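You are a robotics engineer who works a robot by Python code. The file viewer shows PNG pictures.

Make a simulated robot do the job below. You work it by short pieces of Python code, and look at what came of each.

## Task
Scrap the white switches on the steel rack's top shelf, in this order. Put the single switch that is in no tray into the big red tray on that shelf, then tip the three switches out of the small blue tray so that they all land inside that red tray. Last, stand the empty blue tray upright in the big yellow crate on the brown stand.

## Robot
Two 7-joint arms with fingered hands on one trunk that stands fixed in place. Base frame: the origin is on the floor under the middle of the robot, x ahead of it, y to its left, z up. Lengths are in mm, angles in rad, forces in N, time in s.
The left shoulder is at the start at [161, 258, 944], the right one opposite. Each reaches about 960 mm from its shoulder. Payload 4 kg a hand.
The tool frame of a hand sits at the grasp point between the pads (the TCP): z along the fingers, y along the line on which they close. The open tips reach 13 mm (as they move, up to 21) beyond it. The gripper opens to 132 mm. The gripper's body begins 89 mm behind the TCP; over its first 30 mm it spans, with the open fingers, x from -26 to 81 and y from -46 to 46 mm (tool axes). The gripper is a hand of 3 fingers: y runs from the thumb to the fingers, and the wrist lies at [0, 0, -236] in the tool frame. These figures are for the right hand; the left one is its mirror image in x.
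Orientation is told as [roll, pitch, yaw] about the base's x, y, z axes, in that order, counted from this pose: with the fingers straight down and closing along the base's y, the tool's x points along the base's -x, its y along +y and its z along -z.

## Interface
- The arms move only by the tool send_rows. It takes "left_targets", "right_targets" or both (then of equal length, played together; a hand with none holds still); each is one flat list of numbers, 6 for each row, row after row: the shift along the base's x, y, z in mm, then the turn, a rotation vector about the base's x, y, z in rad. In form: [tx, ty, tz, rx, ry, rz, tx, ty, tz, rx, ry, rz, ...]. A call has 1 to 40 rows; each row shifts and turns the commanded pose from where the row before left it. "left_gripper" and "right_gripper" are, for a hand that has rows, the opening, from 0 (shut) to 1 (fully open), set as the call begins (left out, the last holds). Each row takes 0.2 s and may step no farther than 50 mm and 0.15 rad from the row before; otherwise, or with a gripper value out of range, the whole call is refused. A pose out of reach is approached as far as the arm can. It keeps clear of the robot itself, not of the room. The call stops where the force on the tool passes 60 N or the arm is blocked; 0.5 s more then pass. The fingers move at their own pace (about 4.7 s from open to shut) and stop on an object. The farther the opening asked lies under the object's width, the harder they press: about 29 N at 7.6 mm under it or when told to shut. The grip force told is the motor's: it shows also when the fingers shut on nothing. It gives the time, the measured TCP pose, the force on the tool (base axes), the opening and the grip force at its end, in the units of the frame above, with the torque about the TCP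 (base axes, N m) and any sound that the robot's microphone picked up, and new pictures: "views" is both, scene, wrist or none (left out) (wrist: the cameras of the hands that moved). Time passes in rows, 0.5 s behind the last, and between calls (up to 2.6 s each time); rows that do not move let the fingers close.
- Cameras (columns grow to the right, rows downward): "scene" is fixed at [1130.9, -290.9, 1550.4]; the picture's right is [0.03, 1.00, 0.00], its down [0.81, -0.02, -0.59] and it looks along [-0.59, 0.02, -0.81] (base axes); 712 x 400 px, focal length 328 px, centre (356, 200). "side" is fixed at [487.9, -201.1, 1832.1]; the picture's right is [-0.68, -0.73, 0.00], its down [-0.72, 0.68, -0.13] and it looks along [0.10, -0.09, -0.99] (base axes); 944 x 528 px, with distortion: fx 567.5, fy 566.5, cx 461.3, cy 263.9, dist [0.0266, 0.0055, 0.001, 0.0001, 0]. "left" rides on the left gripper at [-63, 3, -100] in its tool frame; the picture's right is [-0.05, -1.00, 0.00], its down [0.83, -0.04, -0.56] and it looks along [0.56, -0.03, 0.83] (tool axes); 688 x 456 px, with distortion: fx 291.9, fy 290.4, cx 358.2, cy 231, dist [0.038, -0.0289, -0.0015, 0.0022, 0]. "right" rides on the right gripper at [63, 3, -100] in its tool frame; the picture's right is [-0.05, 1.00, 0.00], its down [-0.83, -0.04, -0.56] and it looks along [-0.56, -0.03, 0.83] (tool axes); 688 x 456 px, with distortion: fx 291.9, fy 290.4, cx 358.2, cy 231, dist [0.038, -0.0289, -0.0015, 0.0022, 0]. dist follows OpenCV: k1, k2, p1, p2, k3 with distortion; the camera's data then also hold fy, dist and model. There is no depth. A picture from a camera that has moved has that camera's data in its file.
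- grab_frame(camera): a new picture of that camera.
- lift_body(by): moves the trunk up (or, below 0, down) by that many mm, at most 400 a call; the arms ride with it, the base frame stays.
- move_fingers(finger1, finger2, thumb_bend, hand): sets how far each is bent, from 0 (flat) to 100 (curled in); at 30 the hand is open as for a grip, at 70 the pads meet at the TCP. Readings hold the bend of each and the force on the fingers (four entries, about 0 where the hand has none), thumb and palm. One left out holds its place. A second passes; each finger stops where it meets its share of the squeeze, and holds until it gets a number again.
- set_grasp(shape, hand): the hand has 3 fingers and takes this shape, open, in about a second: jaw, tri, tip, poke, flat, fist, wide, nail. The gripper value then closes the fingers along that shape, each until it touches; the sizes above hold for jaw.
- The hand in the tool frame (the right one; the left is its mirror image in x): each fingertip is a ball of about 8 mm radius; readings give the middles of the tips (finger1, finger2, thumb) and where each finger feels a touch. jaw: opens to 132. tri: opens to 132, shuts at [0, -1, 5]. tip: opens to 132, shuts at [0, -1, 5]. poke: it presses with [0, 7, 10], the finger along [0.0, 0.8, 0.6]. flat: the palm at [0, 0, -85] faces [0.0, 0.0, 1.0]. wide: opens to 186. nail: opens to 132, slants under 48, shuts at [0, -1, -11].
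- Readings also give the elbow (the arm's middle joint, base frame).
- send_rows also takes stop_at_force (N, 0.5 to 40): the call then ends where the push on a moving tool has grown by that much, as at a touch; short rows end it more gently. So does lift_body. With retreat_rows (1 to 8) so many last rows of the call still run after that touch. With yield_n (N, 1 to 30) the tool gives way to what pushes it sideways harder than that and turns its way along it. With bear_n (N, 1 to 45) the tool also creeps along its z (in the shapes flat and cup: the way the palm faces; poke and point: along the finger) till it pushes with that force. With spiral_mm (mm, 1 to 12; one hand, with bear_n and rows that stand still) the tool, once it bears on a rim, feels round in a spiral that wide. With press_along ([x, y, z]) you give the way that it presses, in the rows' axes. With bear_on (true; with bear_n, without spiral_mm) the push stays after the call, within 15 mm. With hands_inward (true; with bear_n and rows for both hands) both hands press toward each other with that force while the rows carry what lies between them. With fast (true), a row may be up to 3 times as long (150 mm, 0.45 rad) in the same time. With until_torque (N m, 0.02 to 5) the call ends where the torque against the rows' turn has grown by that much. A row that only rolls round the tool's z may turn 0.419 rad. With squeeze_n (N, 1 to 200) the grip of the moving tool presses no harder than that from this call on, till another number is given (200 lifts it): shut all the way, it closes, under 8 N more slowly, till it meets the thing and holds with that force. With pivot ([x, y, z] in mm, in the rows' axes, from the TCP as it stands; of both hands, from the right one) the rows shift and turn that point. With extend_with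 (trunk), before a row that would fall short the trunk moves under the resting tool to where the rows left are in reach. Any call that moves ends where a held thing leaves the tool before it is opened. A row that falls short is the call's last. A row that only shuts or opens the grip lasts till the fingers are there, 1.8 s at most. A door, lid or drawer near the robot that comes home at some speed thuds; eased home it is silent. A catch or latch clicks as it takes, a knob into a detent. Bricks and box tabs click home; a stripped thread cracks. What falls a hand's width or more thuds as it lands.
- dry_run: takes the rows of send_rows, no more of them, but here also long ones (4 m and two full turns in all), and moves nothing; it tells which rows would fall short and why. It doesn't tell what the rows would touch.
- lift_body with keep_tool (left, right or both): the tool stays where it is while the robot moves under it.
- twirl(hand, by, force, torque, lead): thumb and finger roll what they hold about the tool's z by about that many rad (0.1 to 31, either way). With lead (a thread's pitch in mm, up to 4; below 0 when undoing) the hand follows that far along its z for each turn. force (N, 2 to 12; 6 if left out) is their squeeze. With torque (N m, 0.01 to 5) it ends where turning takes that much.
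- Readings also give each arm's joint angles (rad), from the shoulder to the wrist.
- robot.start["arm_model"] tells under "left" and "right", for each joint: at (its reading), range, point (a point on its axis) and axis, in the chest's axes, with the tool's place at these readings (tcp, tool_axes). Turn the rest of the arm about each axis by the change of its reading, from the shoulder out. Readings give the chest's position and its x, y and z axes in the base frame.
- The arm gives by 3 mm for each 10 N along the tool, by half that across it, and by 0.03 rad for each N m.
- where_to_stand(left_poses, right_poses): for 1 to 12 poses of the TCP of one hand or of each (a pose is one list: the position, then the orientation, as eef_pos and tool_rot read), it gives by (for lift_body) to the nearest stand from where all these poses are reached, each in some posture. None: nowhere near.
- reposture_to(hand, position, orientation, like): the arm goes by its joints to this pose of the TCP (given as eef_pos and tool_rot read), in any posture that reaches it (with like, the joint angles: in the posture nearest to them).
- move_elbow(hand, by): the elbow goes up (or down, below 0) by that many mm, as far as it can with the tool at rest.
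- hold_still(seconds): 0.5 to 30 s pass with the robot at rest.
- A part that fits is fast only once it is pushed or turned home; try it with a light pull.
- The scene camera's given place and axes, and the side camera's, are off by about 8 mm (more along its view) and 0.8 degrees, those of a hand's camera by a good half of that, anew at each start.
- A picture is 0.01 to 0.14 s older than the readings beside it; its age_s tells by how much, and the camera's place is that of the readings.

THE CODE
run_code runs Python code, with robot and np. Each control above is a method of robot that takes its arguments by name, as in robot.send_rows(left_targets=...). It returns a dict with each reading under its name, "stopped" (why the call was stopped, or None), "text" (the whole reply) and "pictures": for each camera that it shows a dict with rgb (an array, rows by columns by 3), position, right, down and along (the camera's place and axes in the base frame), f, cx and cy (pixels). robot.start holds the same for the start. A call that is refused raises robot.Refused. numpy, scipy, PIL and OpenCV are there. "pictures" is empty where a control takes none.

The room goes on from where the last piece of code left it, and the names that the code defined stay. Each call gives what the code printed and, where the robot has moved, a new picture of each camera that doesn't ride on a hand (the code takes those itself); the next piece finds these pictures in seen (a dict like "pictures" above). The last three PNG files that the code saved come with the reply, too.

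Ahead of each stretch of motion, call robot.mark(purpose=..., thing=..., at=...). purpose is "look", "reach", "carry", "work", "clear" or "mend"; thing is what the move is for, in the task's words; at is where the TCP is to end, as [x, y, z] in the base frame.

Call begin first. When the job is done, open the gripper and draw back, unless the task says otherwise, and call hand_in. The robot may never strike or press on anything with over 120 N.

Request:
begin()

```text
The code runs in /workdir/runs/start0.
clock: 0.0
left_eef_pos: [487.4, -40.2, 1130.8]
left_tool_rot: [0.001, 0.0, 0.002]
left_ft_force: [0.4, 0.6, -0.4]
left_wrist_torque: [-0.02, -0.01, 0.04]
left_opening: 131.5
left_grasp_force: 0.1
left_shape: jaw
left_bend: [30.0, 30.0, 30.0]
left_finger forces: [0.0, 0.1, 0.0, 0.0, 0.0, 0.0]
left_fingertips: [[-11.3, 73.9, 5.3], [12.0, 73.9, 4.5], [0.3, -74.8, 3.7]]
left_joint angles: [2.868, 0.157, -1.525, 1.147, -0.855, 2.009, -0.394]
left_elbow: [394.0, 280.5, 1192.6]
right_eef_pos: [430.2, -480.8, 1104.3]
right_tool_rot: [0.0, 0.002, 0.001]
right_ft_force: [0.6, 0.0, 0.0]
right_wrist_torque: [-0.02, 0.01, 0.01]
right_opening: 131.9
right_grasp_force: 0.0
right_shape: jaw
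right_bend: [30.0, 30.0, 30.0]
right_finger forces: [0.1, 0.0, 0.1, 0.0, 0.0, 0.1]
right_fingertips: [[11.8, 73.7, 5.3], [-12.2, 73.9, 4.8], [0.4, -74.6, 3.8]]
right_joint angles: [0.906, 2.309, 0.0, 1.532, -0.846, 2.016, 1.539]
right_elbow: [95.9, -509.7, 1162.1]
trunk travel left (down, up): [-25.0, 437.0]
chest position: [131.5, -2.1, 960.4]
chest axes: [[0.8834, 0.0012, -0.4685], [-0.0004, 1.0, 0.0019], [0.4685, -0.0015, 0.8834]]
at 0 s; pictures: scene, side
```

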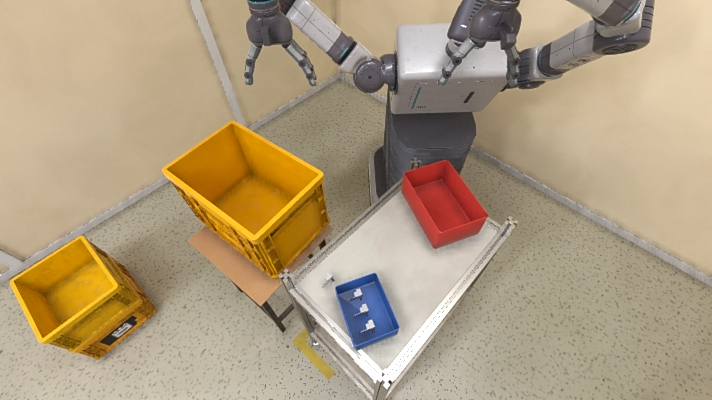

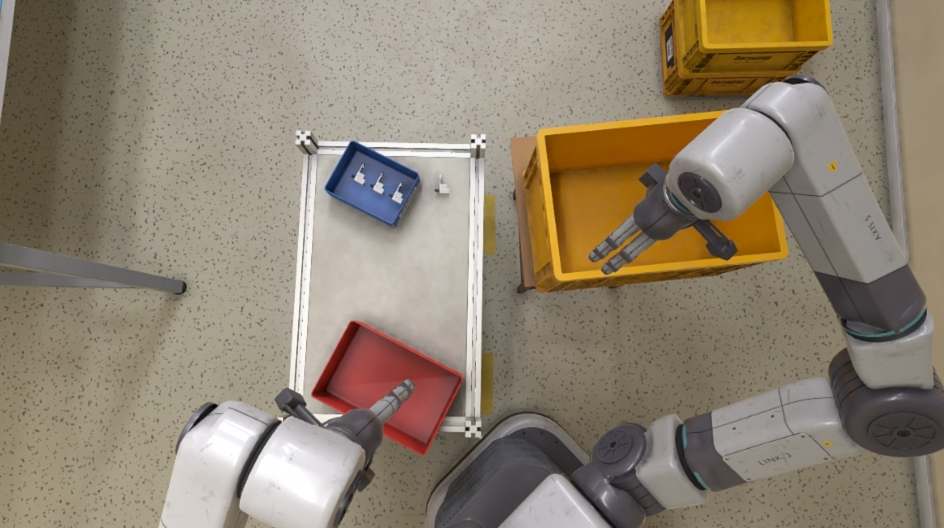

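```python
import numpy as np, cv2
from PIL import Image
print(robot.start.keys())
P={}
for c in ['scene','side','left','right']:
    r=robot.grab_frame(camera=c)
    p=r['pictures'][c]
    P[c]=p
    print(c,{k:v for k,v in p.items() if k!='rgb'}, p['rgb'].shape)
    Image.fromarray(p['rgb']).save(f'{c}0.png')
print(robot.start['arm_model'])
def crop(p,box,s,name):
    im=Image.fromarray(p['rgb'] if isinstance(p,dict) else p).crop(box)
    im=im.resize((im.width*s,im.height*s),Image.BICUBIC); im.save(name)
crop(P['side'],(300,120,500,260),6,'a.png')
```

```text
dict_keys(['stopped', 'text', 'clock', 'left_eef_pos', 'left_tool_rot', 'left_ft_force', 'left_wrist_torque', 'left_opening', 'left_grasp_force', 'left_shape', 'left_bend', 'left_finger forces', 'left_fingertips', 'left_joint angles', 'left_elbow', 'right_eef_pos', 'right_tool_rot', 'right_ft_force', 'right_wrist_torque', 'right_opening', 'right_grasp_force', 'right_shape', 'right_bend', 'right_finger forces', 'right_fingertips', 'right_joint angles', 'right_elbow', 'trunk travel left (down, up)', 'chest position', 'chest axes', 'pictures', 'arm_model'])
scene {'position': array([1130.9, -290.9, 1550.4]), 'right': array([0.0303, 0.9995, 0.    ]), 'down': array([ 0.8051, -0.0244, -0.5926]), 'along': array([-0.5924,  0.018 , -0.8055]), 'f': 327.8, 'cx': 356.0, 'cy': 200.0, 'age_s': 0.087} (400, 712, 3)
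side {'position': array([ 487.9, -201.1, 1832.1]), 'right': array([-0.6841, -0.7294,  0.    ]), 'down': array([-0.7231,  0.6782, -0.131 ]), 'along': array([ 0.0956, -0.0896, -0.9914]), 'f': 567.5, 'cx': 461.3, 'cy': 263.9, 'fy': 566.5, 'dist': array([0.0266, 0.0055, 0.001 , 0.0001, 0.    ]), 'model': 'radial', 'age_s': 0.081} (528, 944, 3)
left {'position': array([ 551.4,  -36.8, 1230.3]), 'right': array([ 5.390e-02, -9.985e-01, -2.000e-04]), 'down': array([-0.831 , -0.045 ,  0.5544]), 'along': array([-0.5537, -0.0297, -0.8322]), 'f': 291.9, 'cx': 358.2, 'cy': 231.0, 'fy': 290.4, 'dist': array([ 0.038 , -0.0289, -0.0015,  0.0022,  0.    ]), 'model': 'radial', 'age_s': 0.036} (456, 688, 3)
right {'position': array([ 368. , -477. , 1204.6]), 'right': array([5.170e-02, 9.987e-01, 2.000e-04]), 'down': array([ 0.8319, -0.0432,  0.5533]), 'along': array([ 0.5526, -0.0285, -0.833 ]), 'f': 291.9, 'cx': 358.2, 'cy': 231.0, 'fy': 290.4, 'dist': array([ 0.038 , -0.0289, -0.0015,  0.0022,  0.    ]), 'model': 'radial', 'age_s': 0.024} (456, 688, 3)
{'left': {'at': [2.86793, 0.1576, -1.52612, 1.14738, -0.85573, 2.00975, -0.39497], 'range': [[-1.15192, 2.96706], [-0.40143, 2.56563], [-2.56563, 2.56563], [0.03491, 2.51327], [-2.86234, 2.86234], [-2.00713, 2.00713], [-3.00197, 3.00197]], 'point': [[34.8, 186.4, -1.2], [34.8, 259.9, -1.3], [61.5, 276.1, 95.7], [123.7, 282.6, 327.2], [143.8, 200.6, 417.0], [117.5, -35.8, 525.7], [143.5, -35.9, 477.2]], 'axis': [[-0.0009, -1.0, 0.0016], [-0.9643, 0.0013, 0.2649], [-0.2618, -0.1584, -0.9521], [0.9651, -0.0453, -0.2578], [-0.1055, 0.8341, -0.5414], [0.8137, 0.3853, 0.4352], [-0.4726, 0.0027, 0.8813]], 'slides': [False, False, False, False, False, False, False], 'tcp': [229.2, -36.4, 317.4], 'tool_axes': [[-0.8813, -0.0006, -0.4726], [0.0008,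 1.0, -0.0026], [0.4726, -0.0027, -0.8813]]}, 'right': {'at': [0.90548, 2.30872, 0.00052, 1.53275, -0.84701, 2.01551, 1.53955], 'range': [[-1.15192, 2.96706], [-0.40143, 2.56563], [-2.56563, 2.56563], [0.03491, 2.51327], [-2.86234, 2.86234], [-2.00713, 2.00713], [-3.00197, 3.00197]], 'point': [[34.4, -182.9, -0.6], [34.4, -256.4, -0.4], [-19.8, -331.7, 41.7], [-127.0, -507.3, 164.9], [-74.0, -533.8, 273.0], [77.8, -475.5, 477.8], [103.8, -475.6, 429.3]], 'axis': [[-0.0009, -1.0, 0.0016], [-0.613, -0.0008, -0.7901], [-0.5321, -0.7388, 0.4136], [-0.5844, 0.674, 0.452], [0.592, -0.0269, 0.8055], [0.0289, 0.9995, 0.0121], [0.4725, -0.003, -0.8813]], 'slides': [False, False, False, False, False, False, False], 'tcp': [189.5, -476.2, 269.5], 'tool_axes': [[-0.8813, -0.0001, -0.4725], [0.0013, 1.0, -0.0027], [0.4725, -0.003, -0.8813]]}}
at 0 s; pictures: left0.png, right0.png, a.png
```

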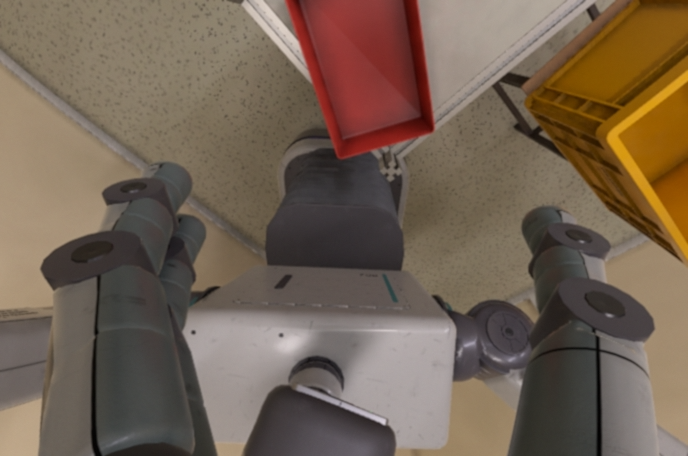

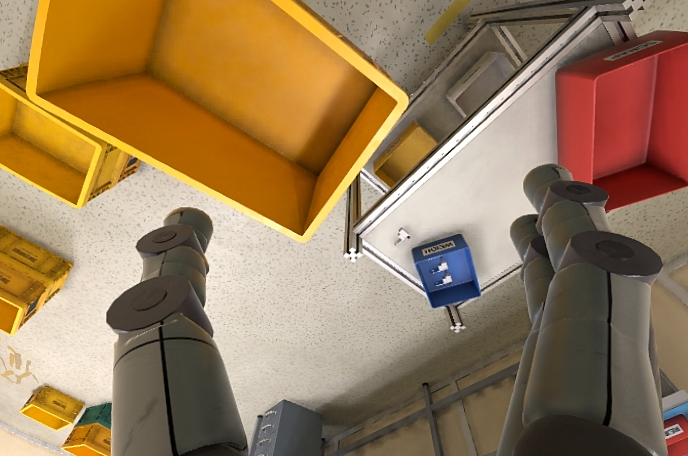

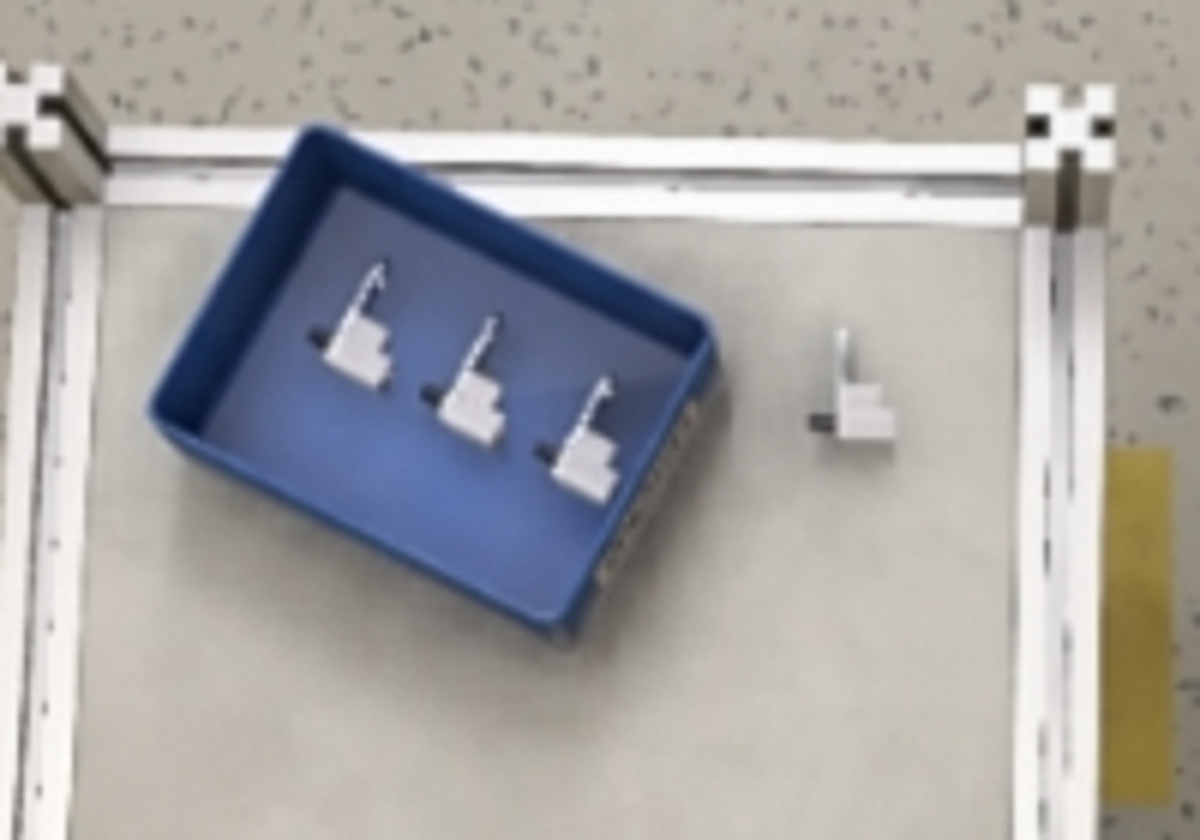

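```python
crop(P['scene'],(270,250,430,400),7,'a.png')
crop(P['right'],(330,190,500,345),7,'b.png')
crop(P['scene'],(380,140,540,270),7,'c.png')
```

```text
at 0 s; pictures: a.png, b.png, c.png
```

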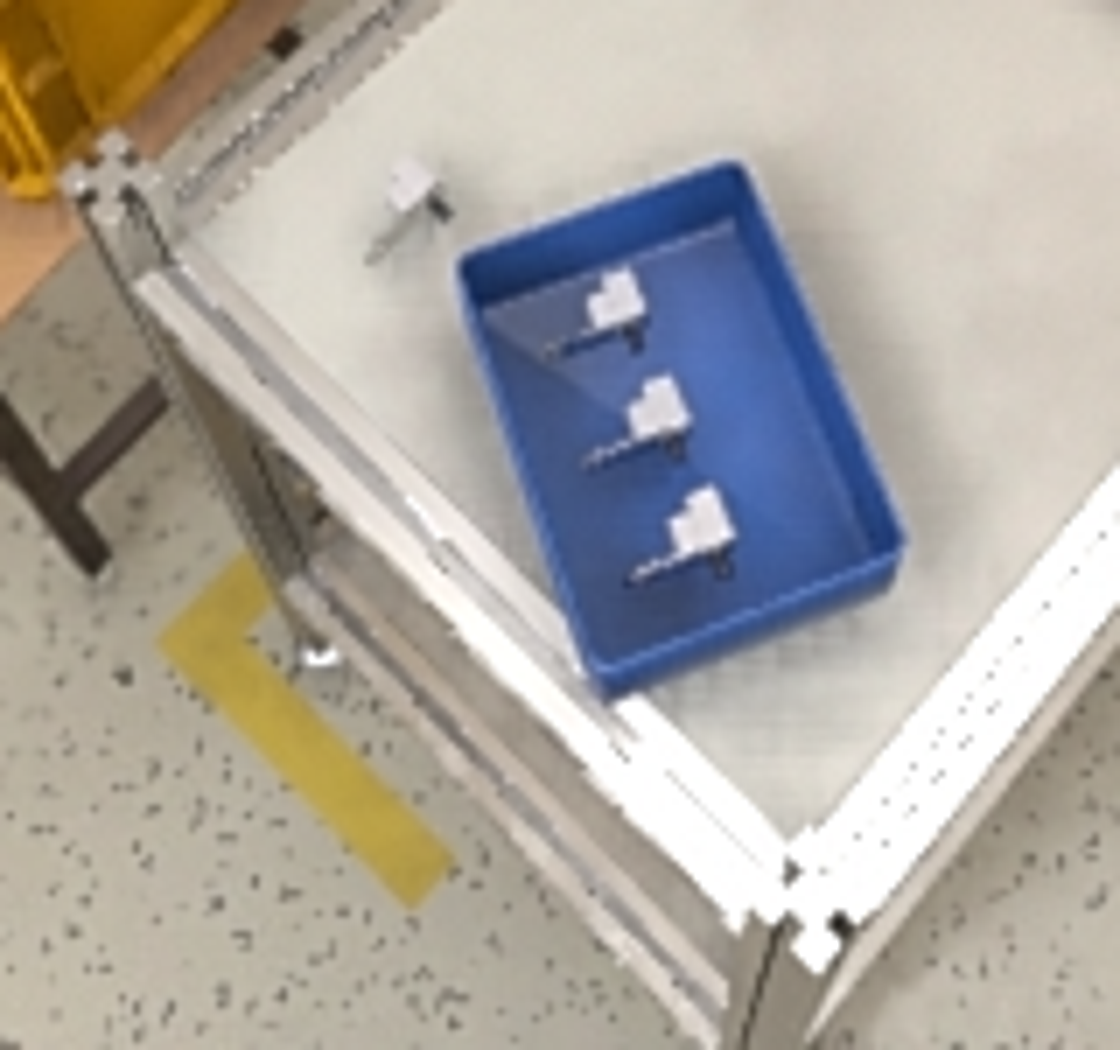

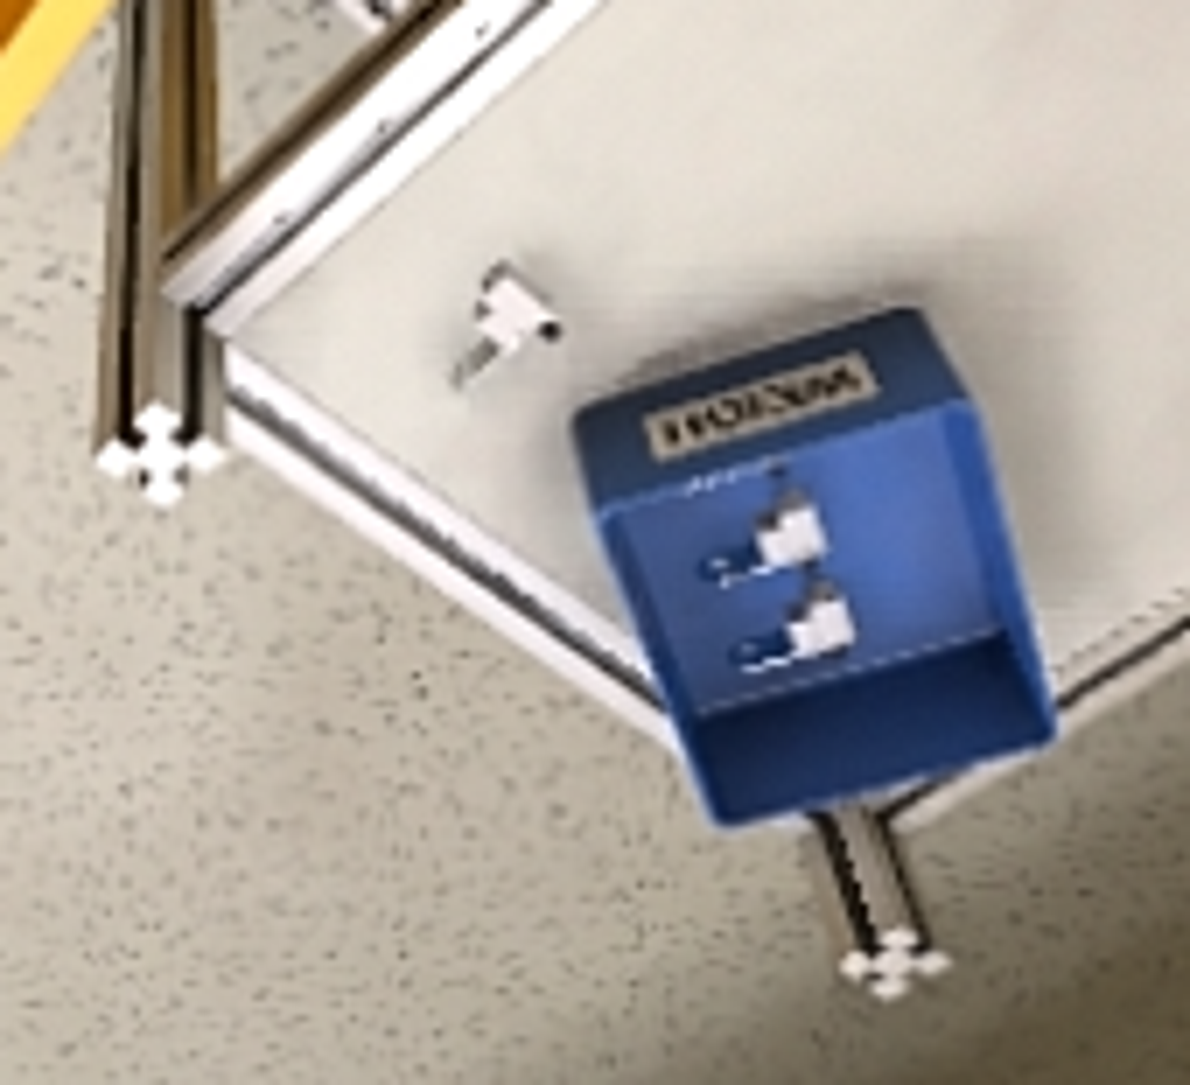

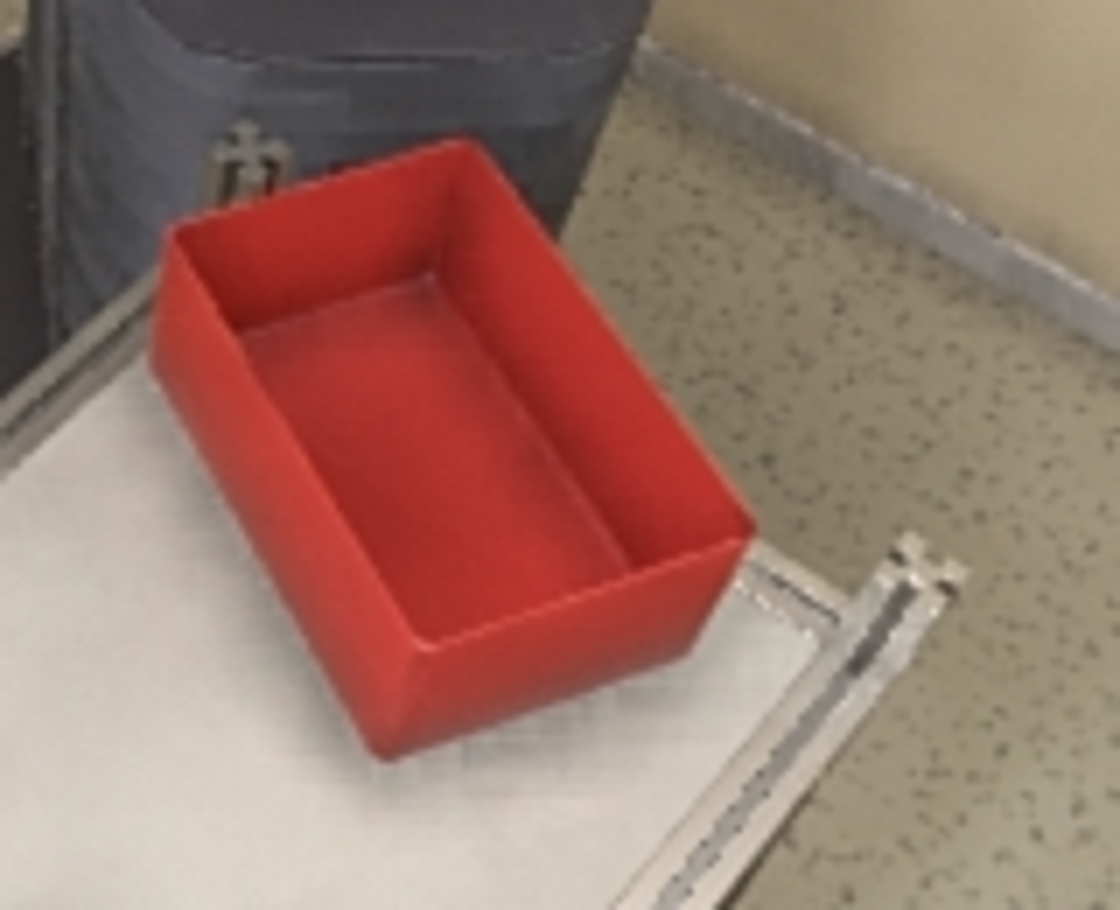

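```python
crop(P['side'],(280,300,500,470),5,'a.png')
crop(P['scene'],(150,110,350,320),5,'b.png')
crop(P['side'],(500,90,820,310),4,'c.png')
```

```text
at 0 s; pictures: a.png, b.png, c.png
```

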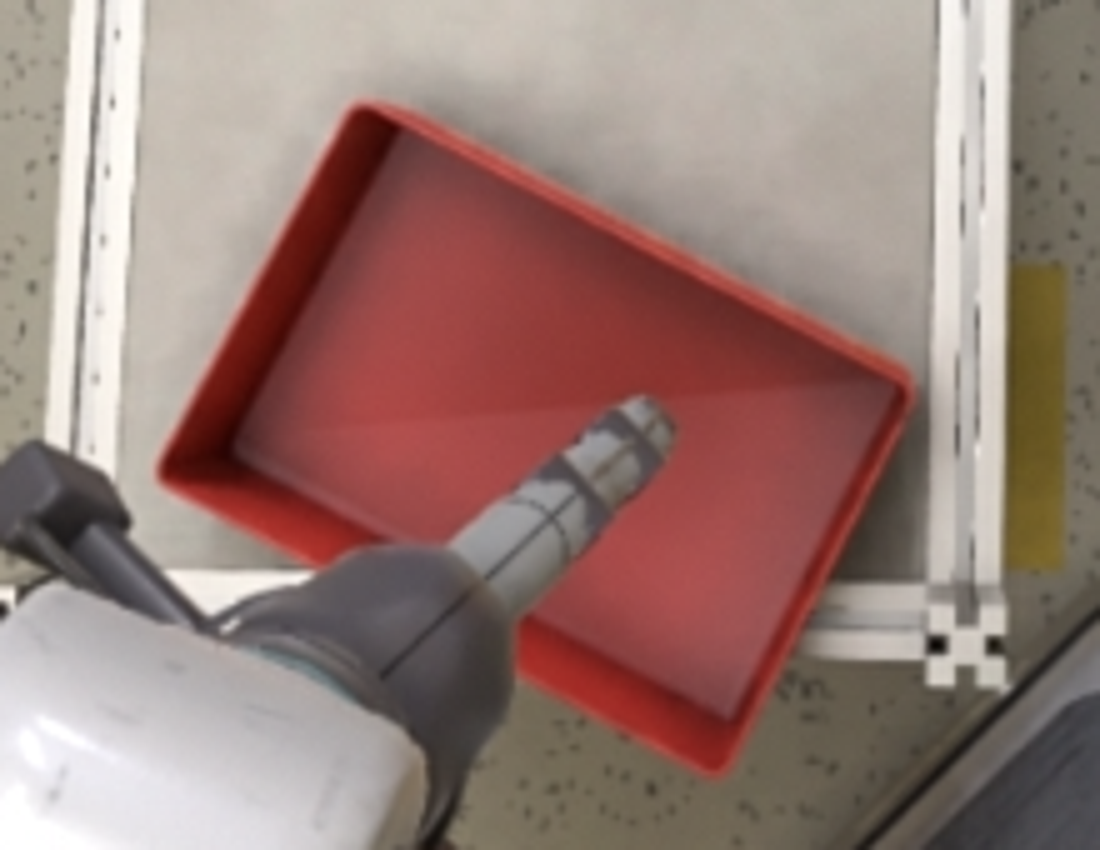

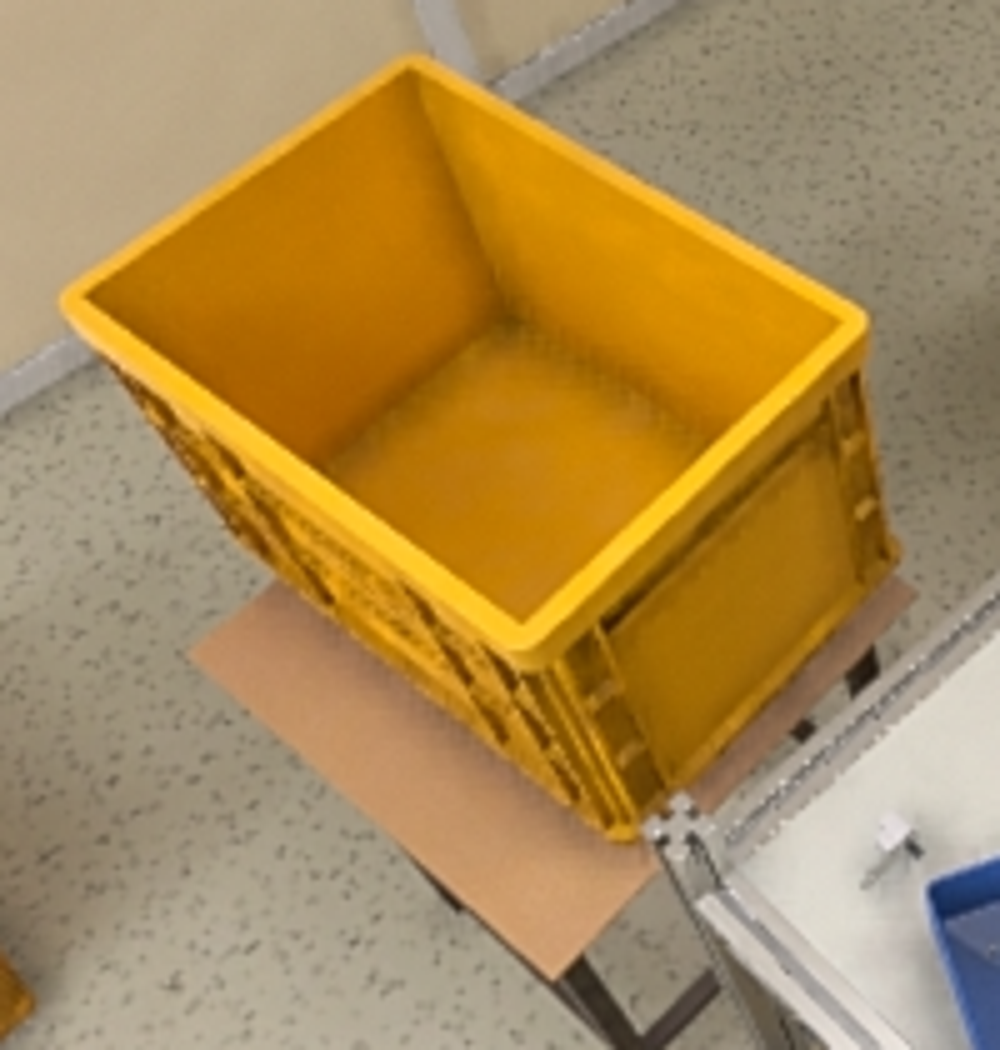

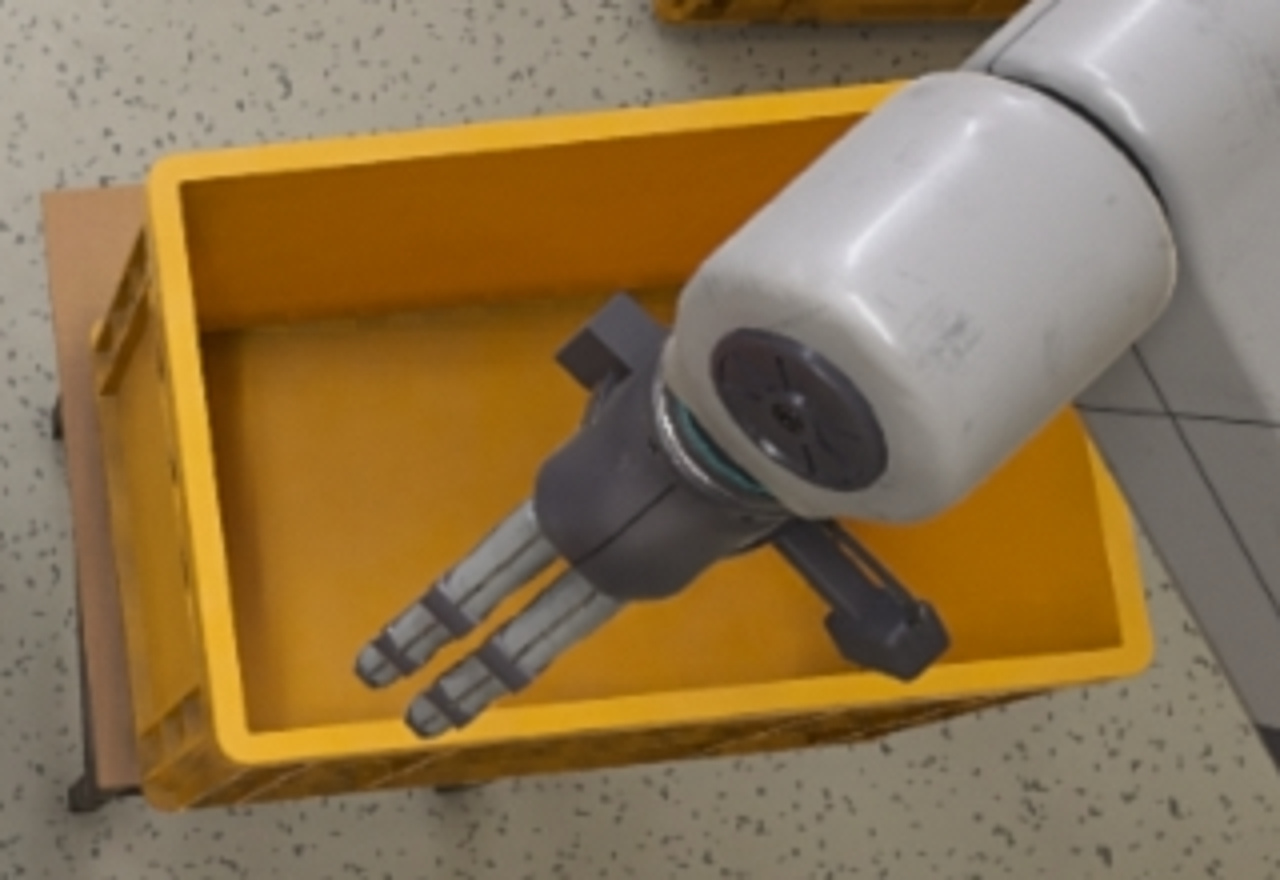

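```python
crop(P['right'],(520,0,688,220),5,'a.png')
crop(P['left'],(230,0,450,200),5,'b.png')
crop(P['right'],(0,0,430,270),3,'c.png')
```

```text
at 0 s; pictures: a.png, b.png, c.png
```

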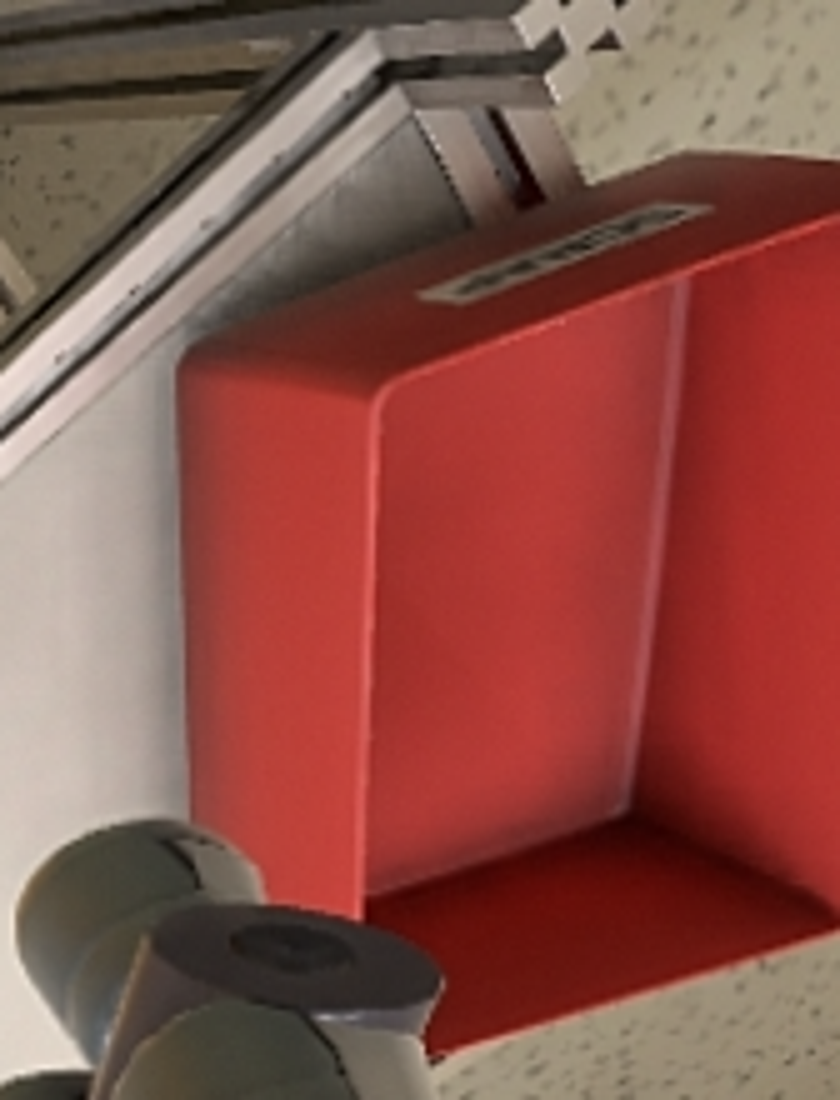

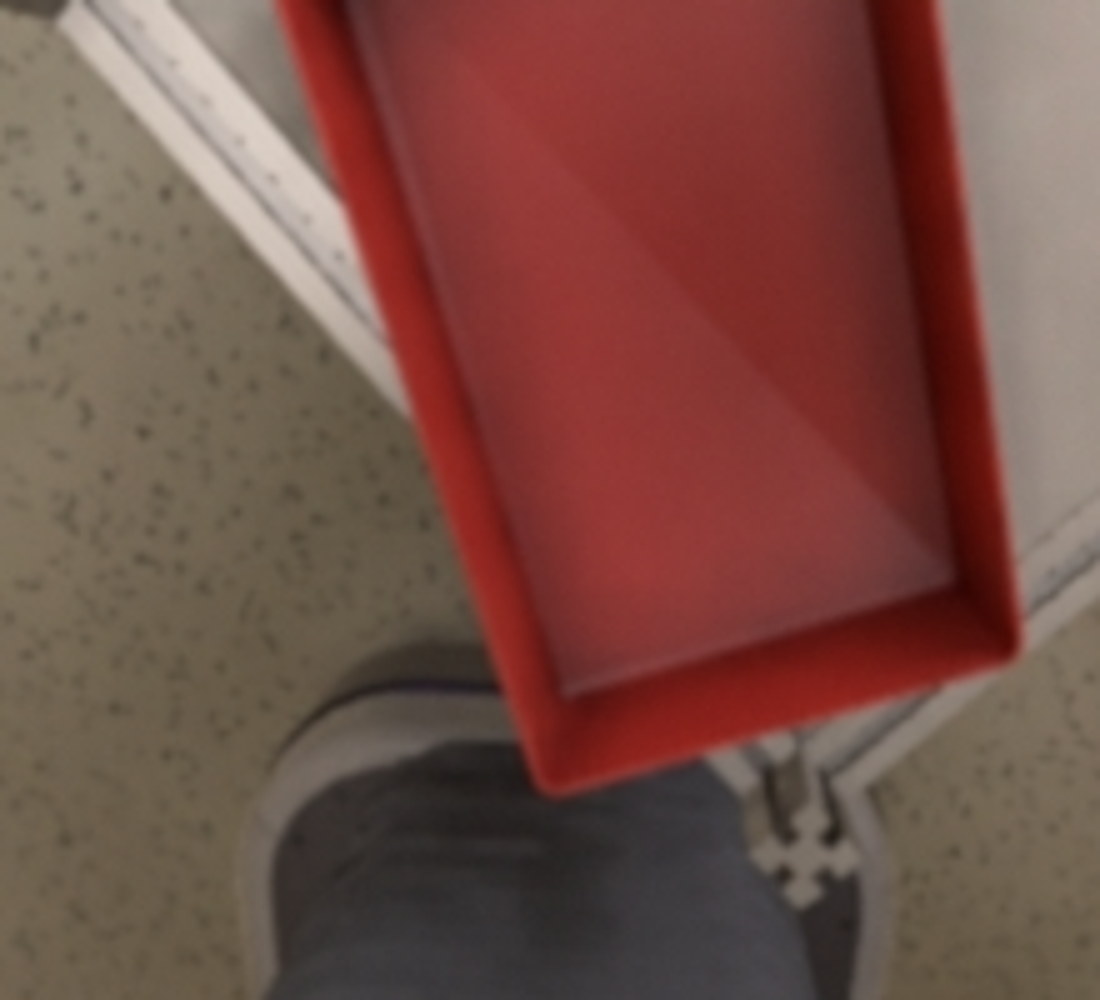

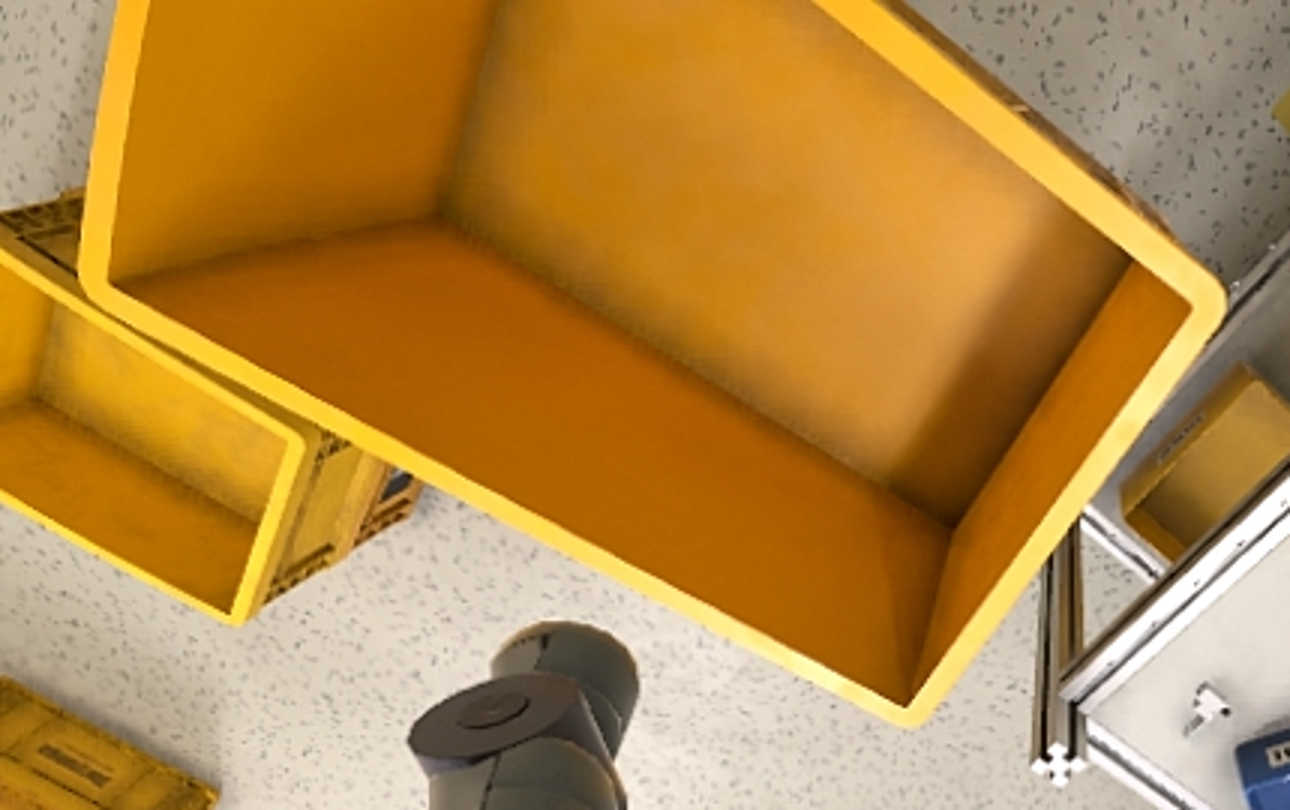

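```python
from scipy.spatial.transform import Rotation as Rot
from scipy.optimize import least_squares
np.set_printoptions(precision=3,suppress=True,linewidth=160)
def camM(p,corr=None):
    R=np.array([p['right'],p['down'],p['along']]).T
    U,_,Vt=np.linalg.svd(R); R=U@Vt
    t=np.array(p['position'],float)
    if corr is not None:
        t=t+R@corr[:3]; R=R@Rot.from_rotvec(corr[3:]).as_matrix()
    K=np.array([[p['f'],0,p['cx']],[0,p.get('fy',p['f']),p['cy']],[0,0,1.]])
    d=np.array(p.get('dist',np.zeros(5)),float)
    return R,t,K,d
def proj(p,X,corr=None):
    R,t,K,d=camM(p,corr)
    Xc=(np.atleast_2d(X)-t)@R
    uv,_=cv2.projectPoints(Xc.astype(float),np.zeros(3),np.zeros(3),K,d)
    return uv.reshape(-1,2)
def ray(p,uv,corr=None):
    R,t,K,d=camM(p,corr)
    n=cv2.undistortPoints(np.array(uv,float).reshape(1,1,2),K,d).ravel()
    v=R@np.array([n[0],n[1],1]); return t,v/np.linalg.norm(v)
def onz(p,uv,z,corr=None):
    t,v=ray(p,uv,corr); return t+v*(z-t[2])/v[2]
def tri(rays):
    A=np.zeros((3,3));b=np.zeros(3)
    for t,v in rays:
        M=np.eye(3)-np.outer(v,v);A+=M;b+=M@t
    return np.linalg.solve(A,b)
def C(cam,x0,y0,s): return lambda u,v:(cam,(x0+u/s,y0+v/s))
s1=C('side',300,120,6);s2=C('side',280,300,5);s3=C('side',500,90,4)
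c1=C('scene',270,250,7);c2=C('scene',380,140,7);c3=C('scene',150,110,5)
r1=C('right',330,190,7);r2=C('right',520,0,5);r3=C('right',0,0,3);l1=C('left',230,0,5)
obs={'b--':[s1(718,335),c1(458,262),r1(600,515)],
'b-+':[s1(560,630),c1(742,157),r1(970,398)],
'b++':[s1(150,412),c1(905,545),r1(1058,738)],
'b+-':[s1(315,123),c1(595,672),r1(718,828)],
'pA':[s1(1070,125),c1(112,178),r1(160,455)],
'pB':[s1(22,105),c1(815,900),r1(893,963)],
'pC':[s2(965,645),c2(247,160),l1(805,858)],
'r--':[s2(917,378),c2(170,230),l1(1020,655),r2(378,385)],
'r-+':[s2(718,778),c2(470,135),l1(548,798)],
'r++':[s2(157,475),c2(757,532)],
'r+-':[s2(360,98),c2(420,652)],
'y1':[c3(522,625),s3(180,182),r3(908,707)],
'y2':[c3(842,322),s3(249,732),r3(1192,305)],
'y3':[c3(412,68),s3(1122,645)],
'y4':[c3(83,297),r3(108,283)],
'sw0':[s1(862,415),c1(410,185),r1(515,315)],
'sw2':[s1(472,408),c1(660,405),r1(792,540)],
'sw3':[s1(357,350),c1(703,518),r1(823,628)],
}
cams=['scene','side','left','right']
names=list(obs)
X0=np.array([tri([ray(P[c],uv) for c,uv in obs[n]]) for n in names])
def res(x):
    co={c:x[6*i:6*i+6] for i,c in enumerate(cams)}
    X=x[24:].reshape(-1,3); r=[]
    for n,Xi in zip(names,X):
        for c,uv in obs[n]: r+=list((proj(P[c],Xi,co[c])[0]-uv)/0.6)
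    for c in cams:
        k=1 if c in('scene','side') else .55
        r+=list(co[c][:3]/(np.array([5,5,8])*k))+list(co[c][3:]/(0.009*k))
    return np.array(r)
sol=least_squares(res,np.r_[np.zeros(24),X0.ravel()],x_scale='jac')
CO={c:sol.x[6*i:6*i+6] for i,c in enumerate(cams)}
X=dict(zip(names,sol.x[24:].reshape(-1,3)))
for n,a in zip(names,X0): print(n,a.round(0),X[n].round(1))
print(CO, sol.cost)
for a,b in [('b--','b-+'),('b-+','b++'),('b++','b+-'),('b+-','b--'),('r--','r-+'),('r-+','r++'),('r++','r+-'),('r+-','r--'),('y1','y2'),('y2','y3'),('y3','y4'),('y4','y1')]:
    d=X[b]-X[a];print(a,b,np.linalg.norm(d).round(1),np.degrees(np.arctan2(d[1],d[0])).round(1))
```

```text
b-- [ 794. -358.  697.] [ 787.7 -369.8  709. ]
b-+ [ 755. -247.  696.] [ 748.2 -261.3  708.2]
b++ [ 906. -196.  698.] [ 896.8 -210.4  709. ]
b+- [ 944. -308.  697.] [ 935.9 -319.9  708.2]
pA [ 759. -495.  705.] [ 755.2 -505.8  715. ]
pB [1017. -238.  702.] [1007.1 -250.5  712.2]
pC [357. -91. 726.] [ 346.1 -103.7  711.4]
r-- [ 436. -147.  754.] [ 432.9 -158.4  755.3]
r-+ [389.   1. 769.] [380.4  -9.8 758.9]
r++ [610.  92. 750.] [602.6  69.2 753.1]
r+- [661. -57. 748.] [655.2 -78.1 751.8]
y1 [ 662. -580.  766.] [ 660.4 -590.7  773.8]
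y2 [ 446. -414.  760.] [ 445.7 -426.7  774.2]
y3 [ 202. -724.  777.] [ 195.9 -750.8  777.6]
y4 [ 410. -888.  778.] [ 410.4 -916.   776. ]
sw0 [ 746. -381.  656.] [ 740.1 -393.   668.6]
sw2 [ 842. -282.  661.] [ 834.4 -295.2  673.1]
sw3 [ 885. -267.  661.] [ 876.8 -280.   672.7]
{'scene': array([-10.874,  -0.982,   6.149,   0.007,  -0.028,  -0.   ]), 'side': array([ 0.94 ,  1.682, -2.968,  0.003,  0.002,  0.003]), 'left': array([-2.457, -0.431, -0.192,  0.002, -0.005, -0.   ]), 'right': array([ 0.679,  1.055,  0.859,  0.001,  0.003, -0.003])} 25.183499390680655
b-- b-+ 115.5 110.0
b-+ b++ 157.0 18.9
b++ b+- 116.2 -70.3
b+- b-- 156.4 -161.4
r-- r-+ 157.6 109.5
r-+ r++ 235.8 19.6
r++ r+- 156.4 -70.3
r+- r-- 236.3 -160.2
y1 y2 270.1 142.6
y2 y3 409.2 -127.6
y3 y4 270.7 -37.6
y4 y1 410.3 52.5
at 0 s; pictures: none, as the robot has not moved
```

```python
R0=np.diag([-1.,1,-1])
def toolR(rpy): return Rot.from_euler('xyz',rpy).as_matrix()@R0
def rpyOf(R): return Rot.from_matrix(R@R0.T).as_euler('xyz')
st=robot.start
tips=[]
for h in ['left','right']:
    R=toolR(st[h+'_tool_rot'])
    for t in st[h+'_fingertips']: tips.append(np.array(st[h+'_eef_pos'])+R@np.array(t))
tips=np.array(tips)
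def over(p,box,s,name,pts=(),lines=(),corr=None,pts2=None):
    im=Image.fromarray(p['rgb']).crop(box); im=np.array(im.resize((im.width*s,im.height*s),Image.BICUBIC))
    f=lambda X,c=corr:[tuple(int(round(a)) for a in (q-np.array(box[:2]))*s) for q in proj(p,np.array(X,float),c)]
    if len(pts):
        for q in f(pts): cv2.circle(im,q,3,(0,255,0),-1)
    if pts2 is not None:
        for q in f(pts2,None): cv2.circle(im,q,3,(255,0,255),-1)
    for L in lines:
        q=f(L)
        for a,b in zip(q[:-1],q[1:]): cv2.line(im,a,b,(0,255,0),1)
    Image.fromarray(im).save(name)
over(P['scene'],(220,20,550,110),4,'a.png',tips,corr=CO['scene'],pts2=tips)
over(P['side'],(370,220,650,420),4,'b.png',tips,corr=CO['side'],pts2=tips)
over(P['right'],(100,130,660,330),2,'c.png',tips[3:],corr=CO['right'],pts2=tips[3:])
```

```text
at 0 s; pictures: a.png, b.png, c.png
```

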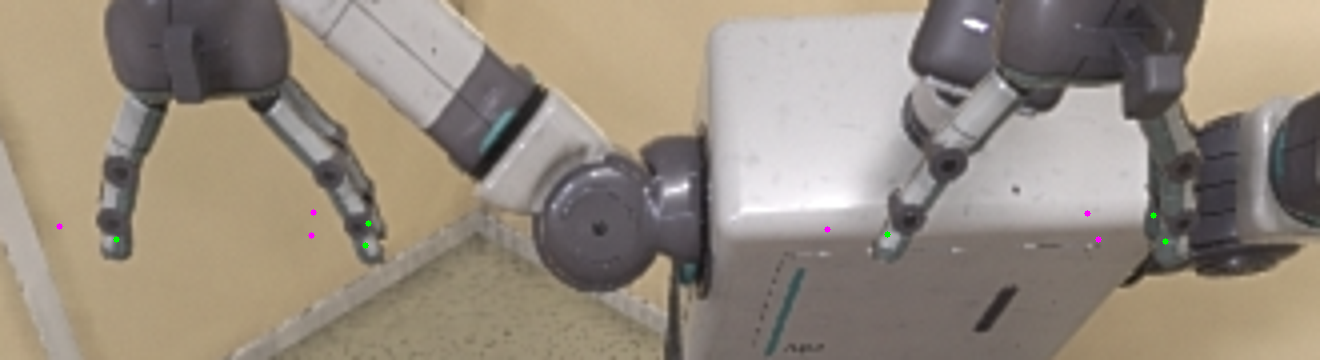

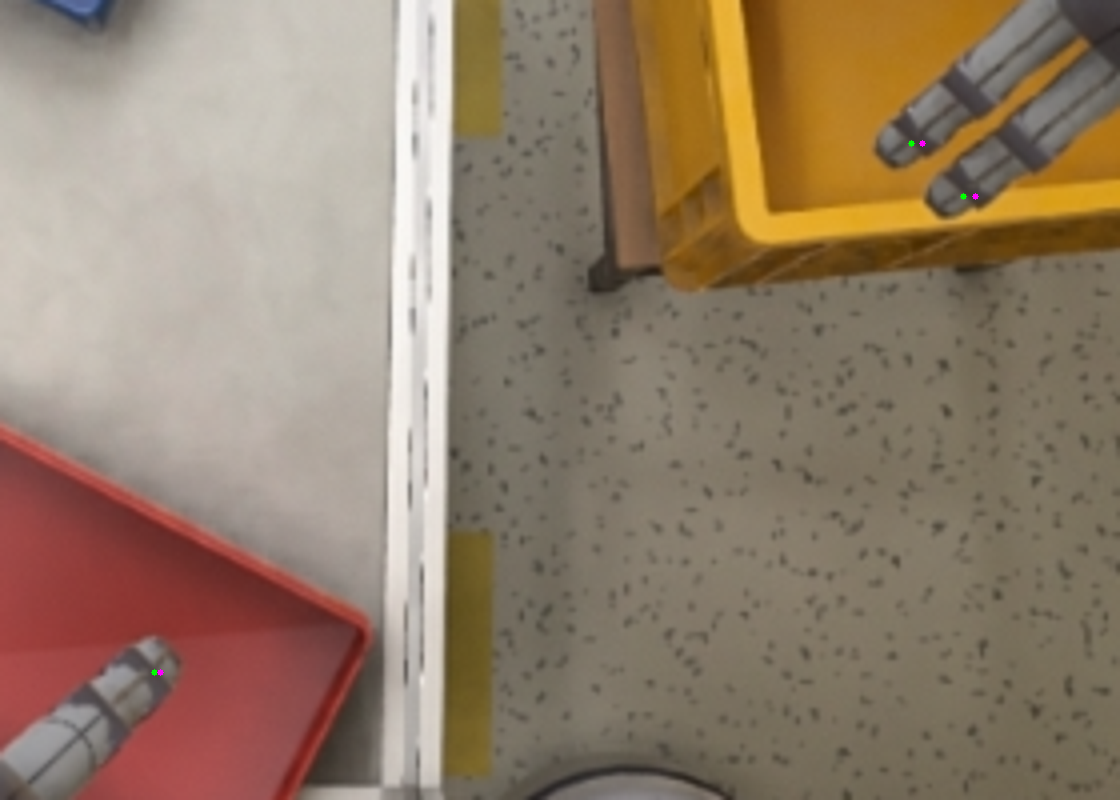

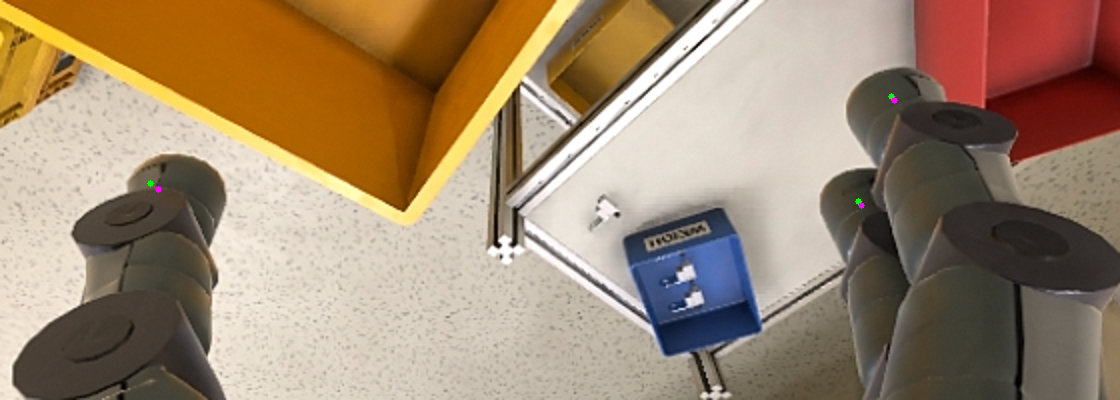

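```python
c4=C('scene',220,20,4); s4=C('side',370,220,4)
known=[(tips[5],c4(115,245)),(tips[4],c4(369,250)),(tips[2],c4(888,244)),(tips[0],c4(1167,252)),(tips[4],s4(899,147)),(tips[3],s4(950,196)),(tips[2],s4(156,662))]
def res(x):
    co={c:x[6*i:6*i+6] for i,c in enumerate(cams)}
    X=x[24:].reshape(-1,3); r=[]
    for n,Xi in zip(names,X):
        for c,uv in obs[n]: r+=list((proj(P[c],Xi,co[c])[0]-uv)/0.6)
    for Xi,(c,uv) in known: r+=list((proj(P[c],Xi,co[c])[0]-uv)/(1.5 if c=='scene' else 2.5))
    for c in cams:
        k=1 if c in('scene','side') else .55
        r+=list(co[c][:3]/(np.array([7,7,10])*k))+list(co[c][3:]/(0.013*k))
    D=dict(zip(names,X))
    for g in (['b--','b-+','b++','b+-'],['pA','pB','pC'],['r--','r-+','r++','r+-'],['y1','y2','y3','y4']):
        z=np.array([D[n][2] for n in g]); r+=list((z-z.mean())/0.7)
    return np.array(r)
sol=least_squares(res,sol.x,x_scale='jac')
CO={c:sol.x[6*i:6*i+6] for i,c in enumerate(cams)}
X=dict(zip(names,sol.x[24:].reshape(-1,3)))
for n in names: print(n,X[n].round(1))
print(CO, sol.cost)
def under(n,o):
    c,uv=o; t,v=ray(P[c],uv,CO[c]); 
    s=np.dot(X[n][:2]-t[:2],v[:2])/np.dot(v[:2],v[:2]); q=t+s*v
    print(n,c,q.round(1),'miss',(q-X[n])[:2].round(1))
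under('b--',r1(572,408));under('b-+',r1(917,305));under('r--',r2(178,355));under('r+-',c2(380,765));under('r++',c2(692,658))
under('y4',r3(442,215));under('y1',r3(953,527));under('y3',c3(505,315))
print(tri([ray(P[c],uv,CO[c]) for c,uv in [s2(233,455),r2(632,812)]]))
print(tri([ray(P[c],uv,CO[c]) for c,uv in [s2(728,720),c2(432,272),l1(563,695)]]))
print(tri([ray(P[c],uv,CO[c]) for c,uv in [s1(342,185),r1(695,715)]]))
print(tri([ray(P[c],uv,CO[c]) for c,uv in [s1(198,432),r1(1003,630)]]))
print('stand corner',tri([ray(P[c],uv,CO[c]) for c,uv in [s3(42,193),c3(555,980)]]),tri([ray(P[c],uv,CO[c]) for c,uv in [s3(100,788),c3(917,597)]]))
```

```text
b-- [ 786.4 -369.2  711.5]
b-+ [ 746.6 -260.6  711.5]
b++ [ 895.4 -209.4  711.6]
b+- [ 934.5 -319.   711.5]
pA [ 754.3 -505.5  716.1]
pB [1005.6 -249.5  715.8]
pC [ 344.5 -103.3  715.8]
r-- [ 431.1 -158.   758. ]
r-+ [377.5  -8.9 758.2]
r++ [600.5  69.5 758. ]
r+- [653.4 -77.9 757.9]
y1 [ 659.2 -590.4  776.3]
y2 [ 444.2 -426.7  776.4]
y3 [ 193.5 -752.8  776.4]
y4 [ 409.6 -916.9  776.4]
sw0 [ 738.8 -392.3  671.1]
sw2 [ 833.  -294.3  675.9]
sw3 [ 875.4 -279.   675.6]
{'scene': array([-12.136,  -5.643,   4.379,   0.005,  -0.026,  -0.004]), 'side': array([ 3.194,  1.695, -6.94 ,  0.002,  0.001,  0.002]), 'left': array([-2.747,  1.472, -1.646, -0.   , -0.005,  0.001]), 'right': array([-0.406,  1.001, -2.05 ,  0.   ,  0.005, -0.003])} 24.459473645905423
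b-- right [ 786.5 -369.5  658.5] miss [ 0.1 -0.4]
b-+ right [ 747.6 -262.4  661.7] miss [ 1.  -1.8]
r-- right [ 432.1 -158.2  661.5] miss [ 1.  -0.2]
r+- scene [653.7 -77.4 661.4] miss [0.2 0.5]
r++ scene [601.2  70.5 657.5] miss [0.7 1. ]
y4 right [ 409.7 -916.9  511.3] miss [0.1 0. ]
y1 right [ 658.3 -592.7  504.1] miss [-0.9 -2.3]
y3 scene [ 195.7 -757.3  511.5] miss [ 2.2 -4.6]
[596.452  65.528 663.503]
[383.759 -10.355 668.622]
[ 931.035 -316.272  660.114]
[ 893.944 -214.631  663.105]
stand corner [ 759.032 -628.468  493.47 ] [ 469.978 -400.03   488.663]
at 0 s; pictures: none, as the robot has not moved
```

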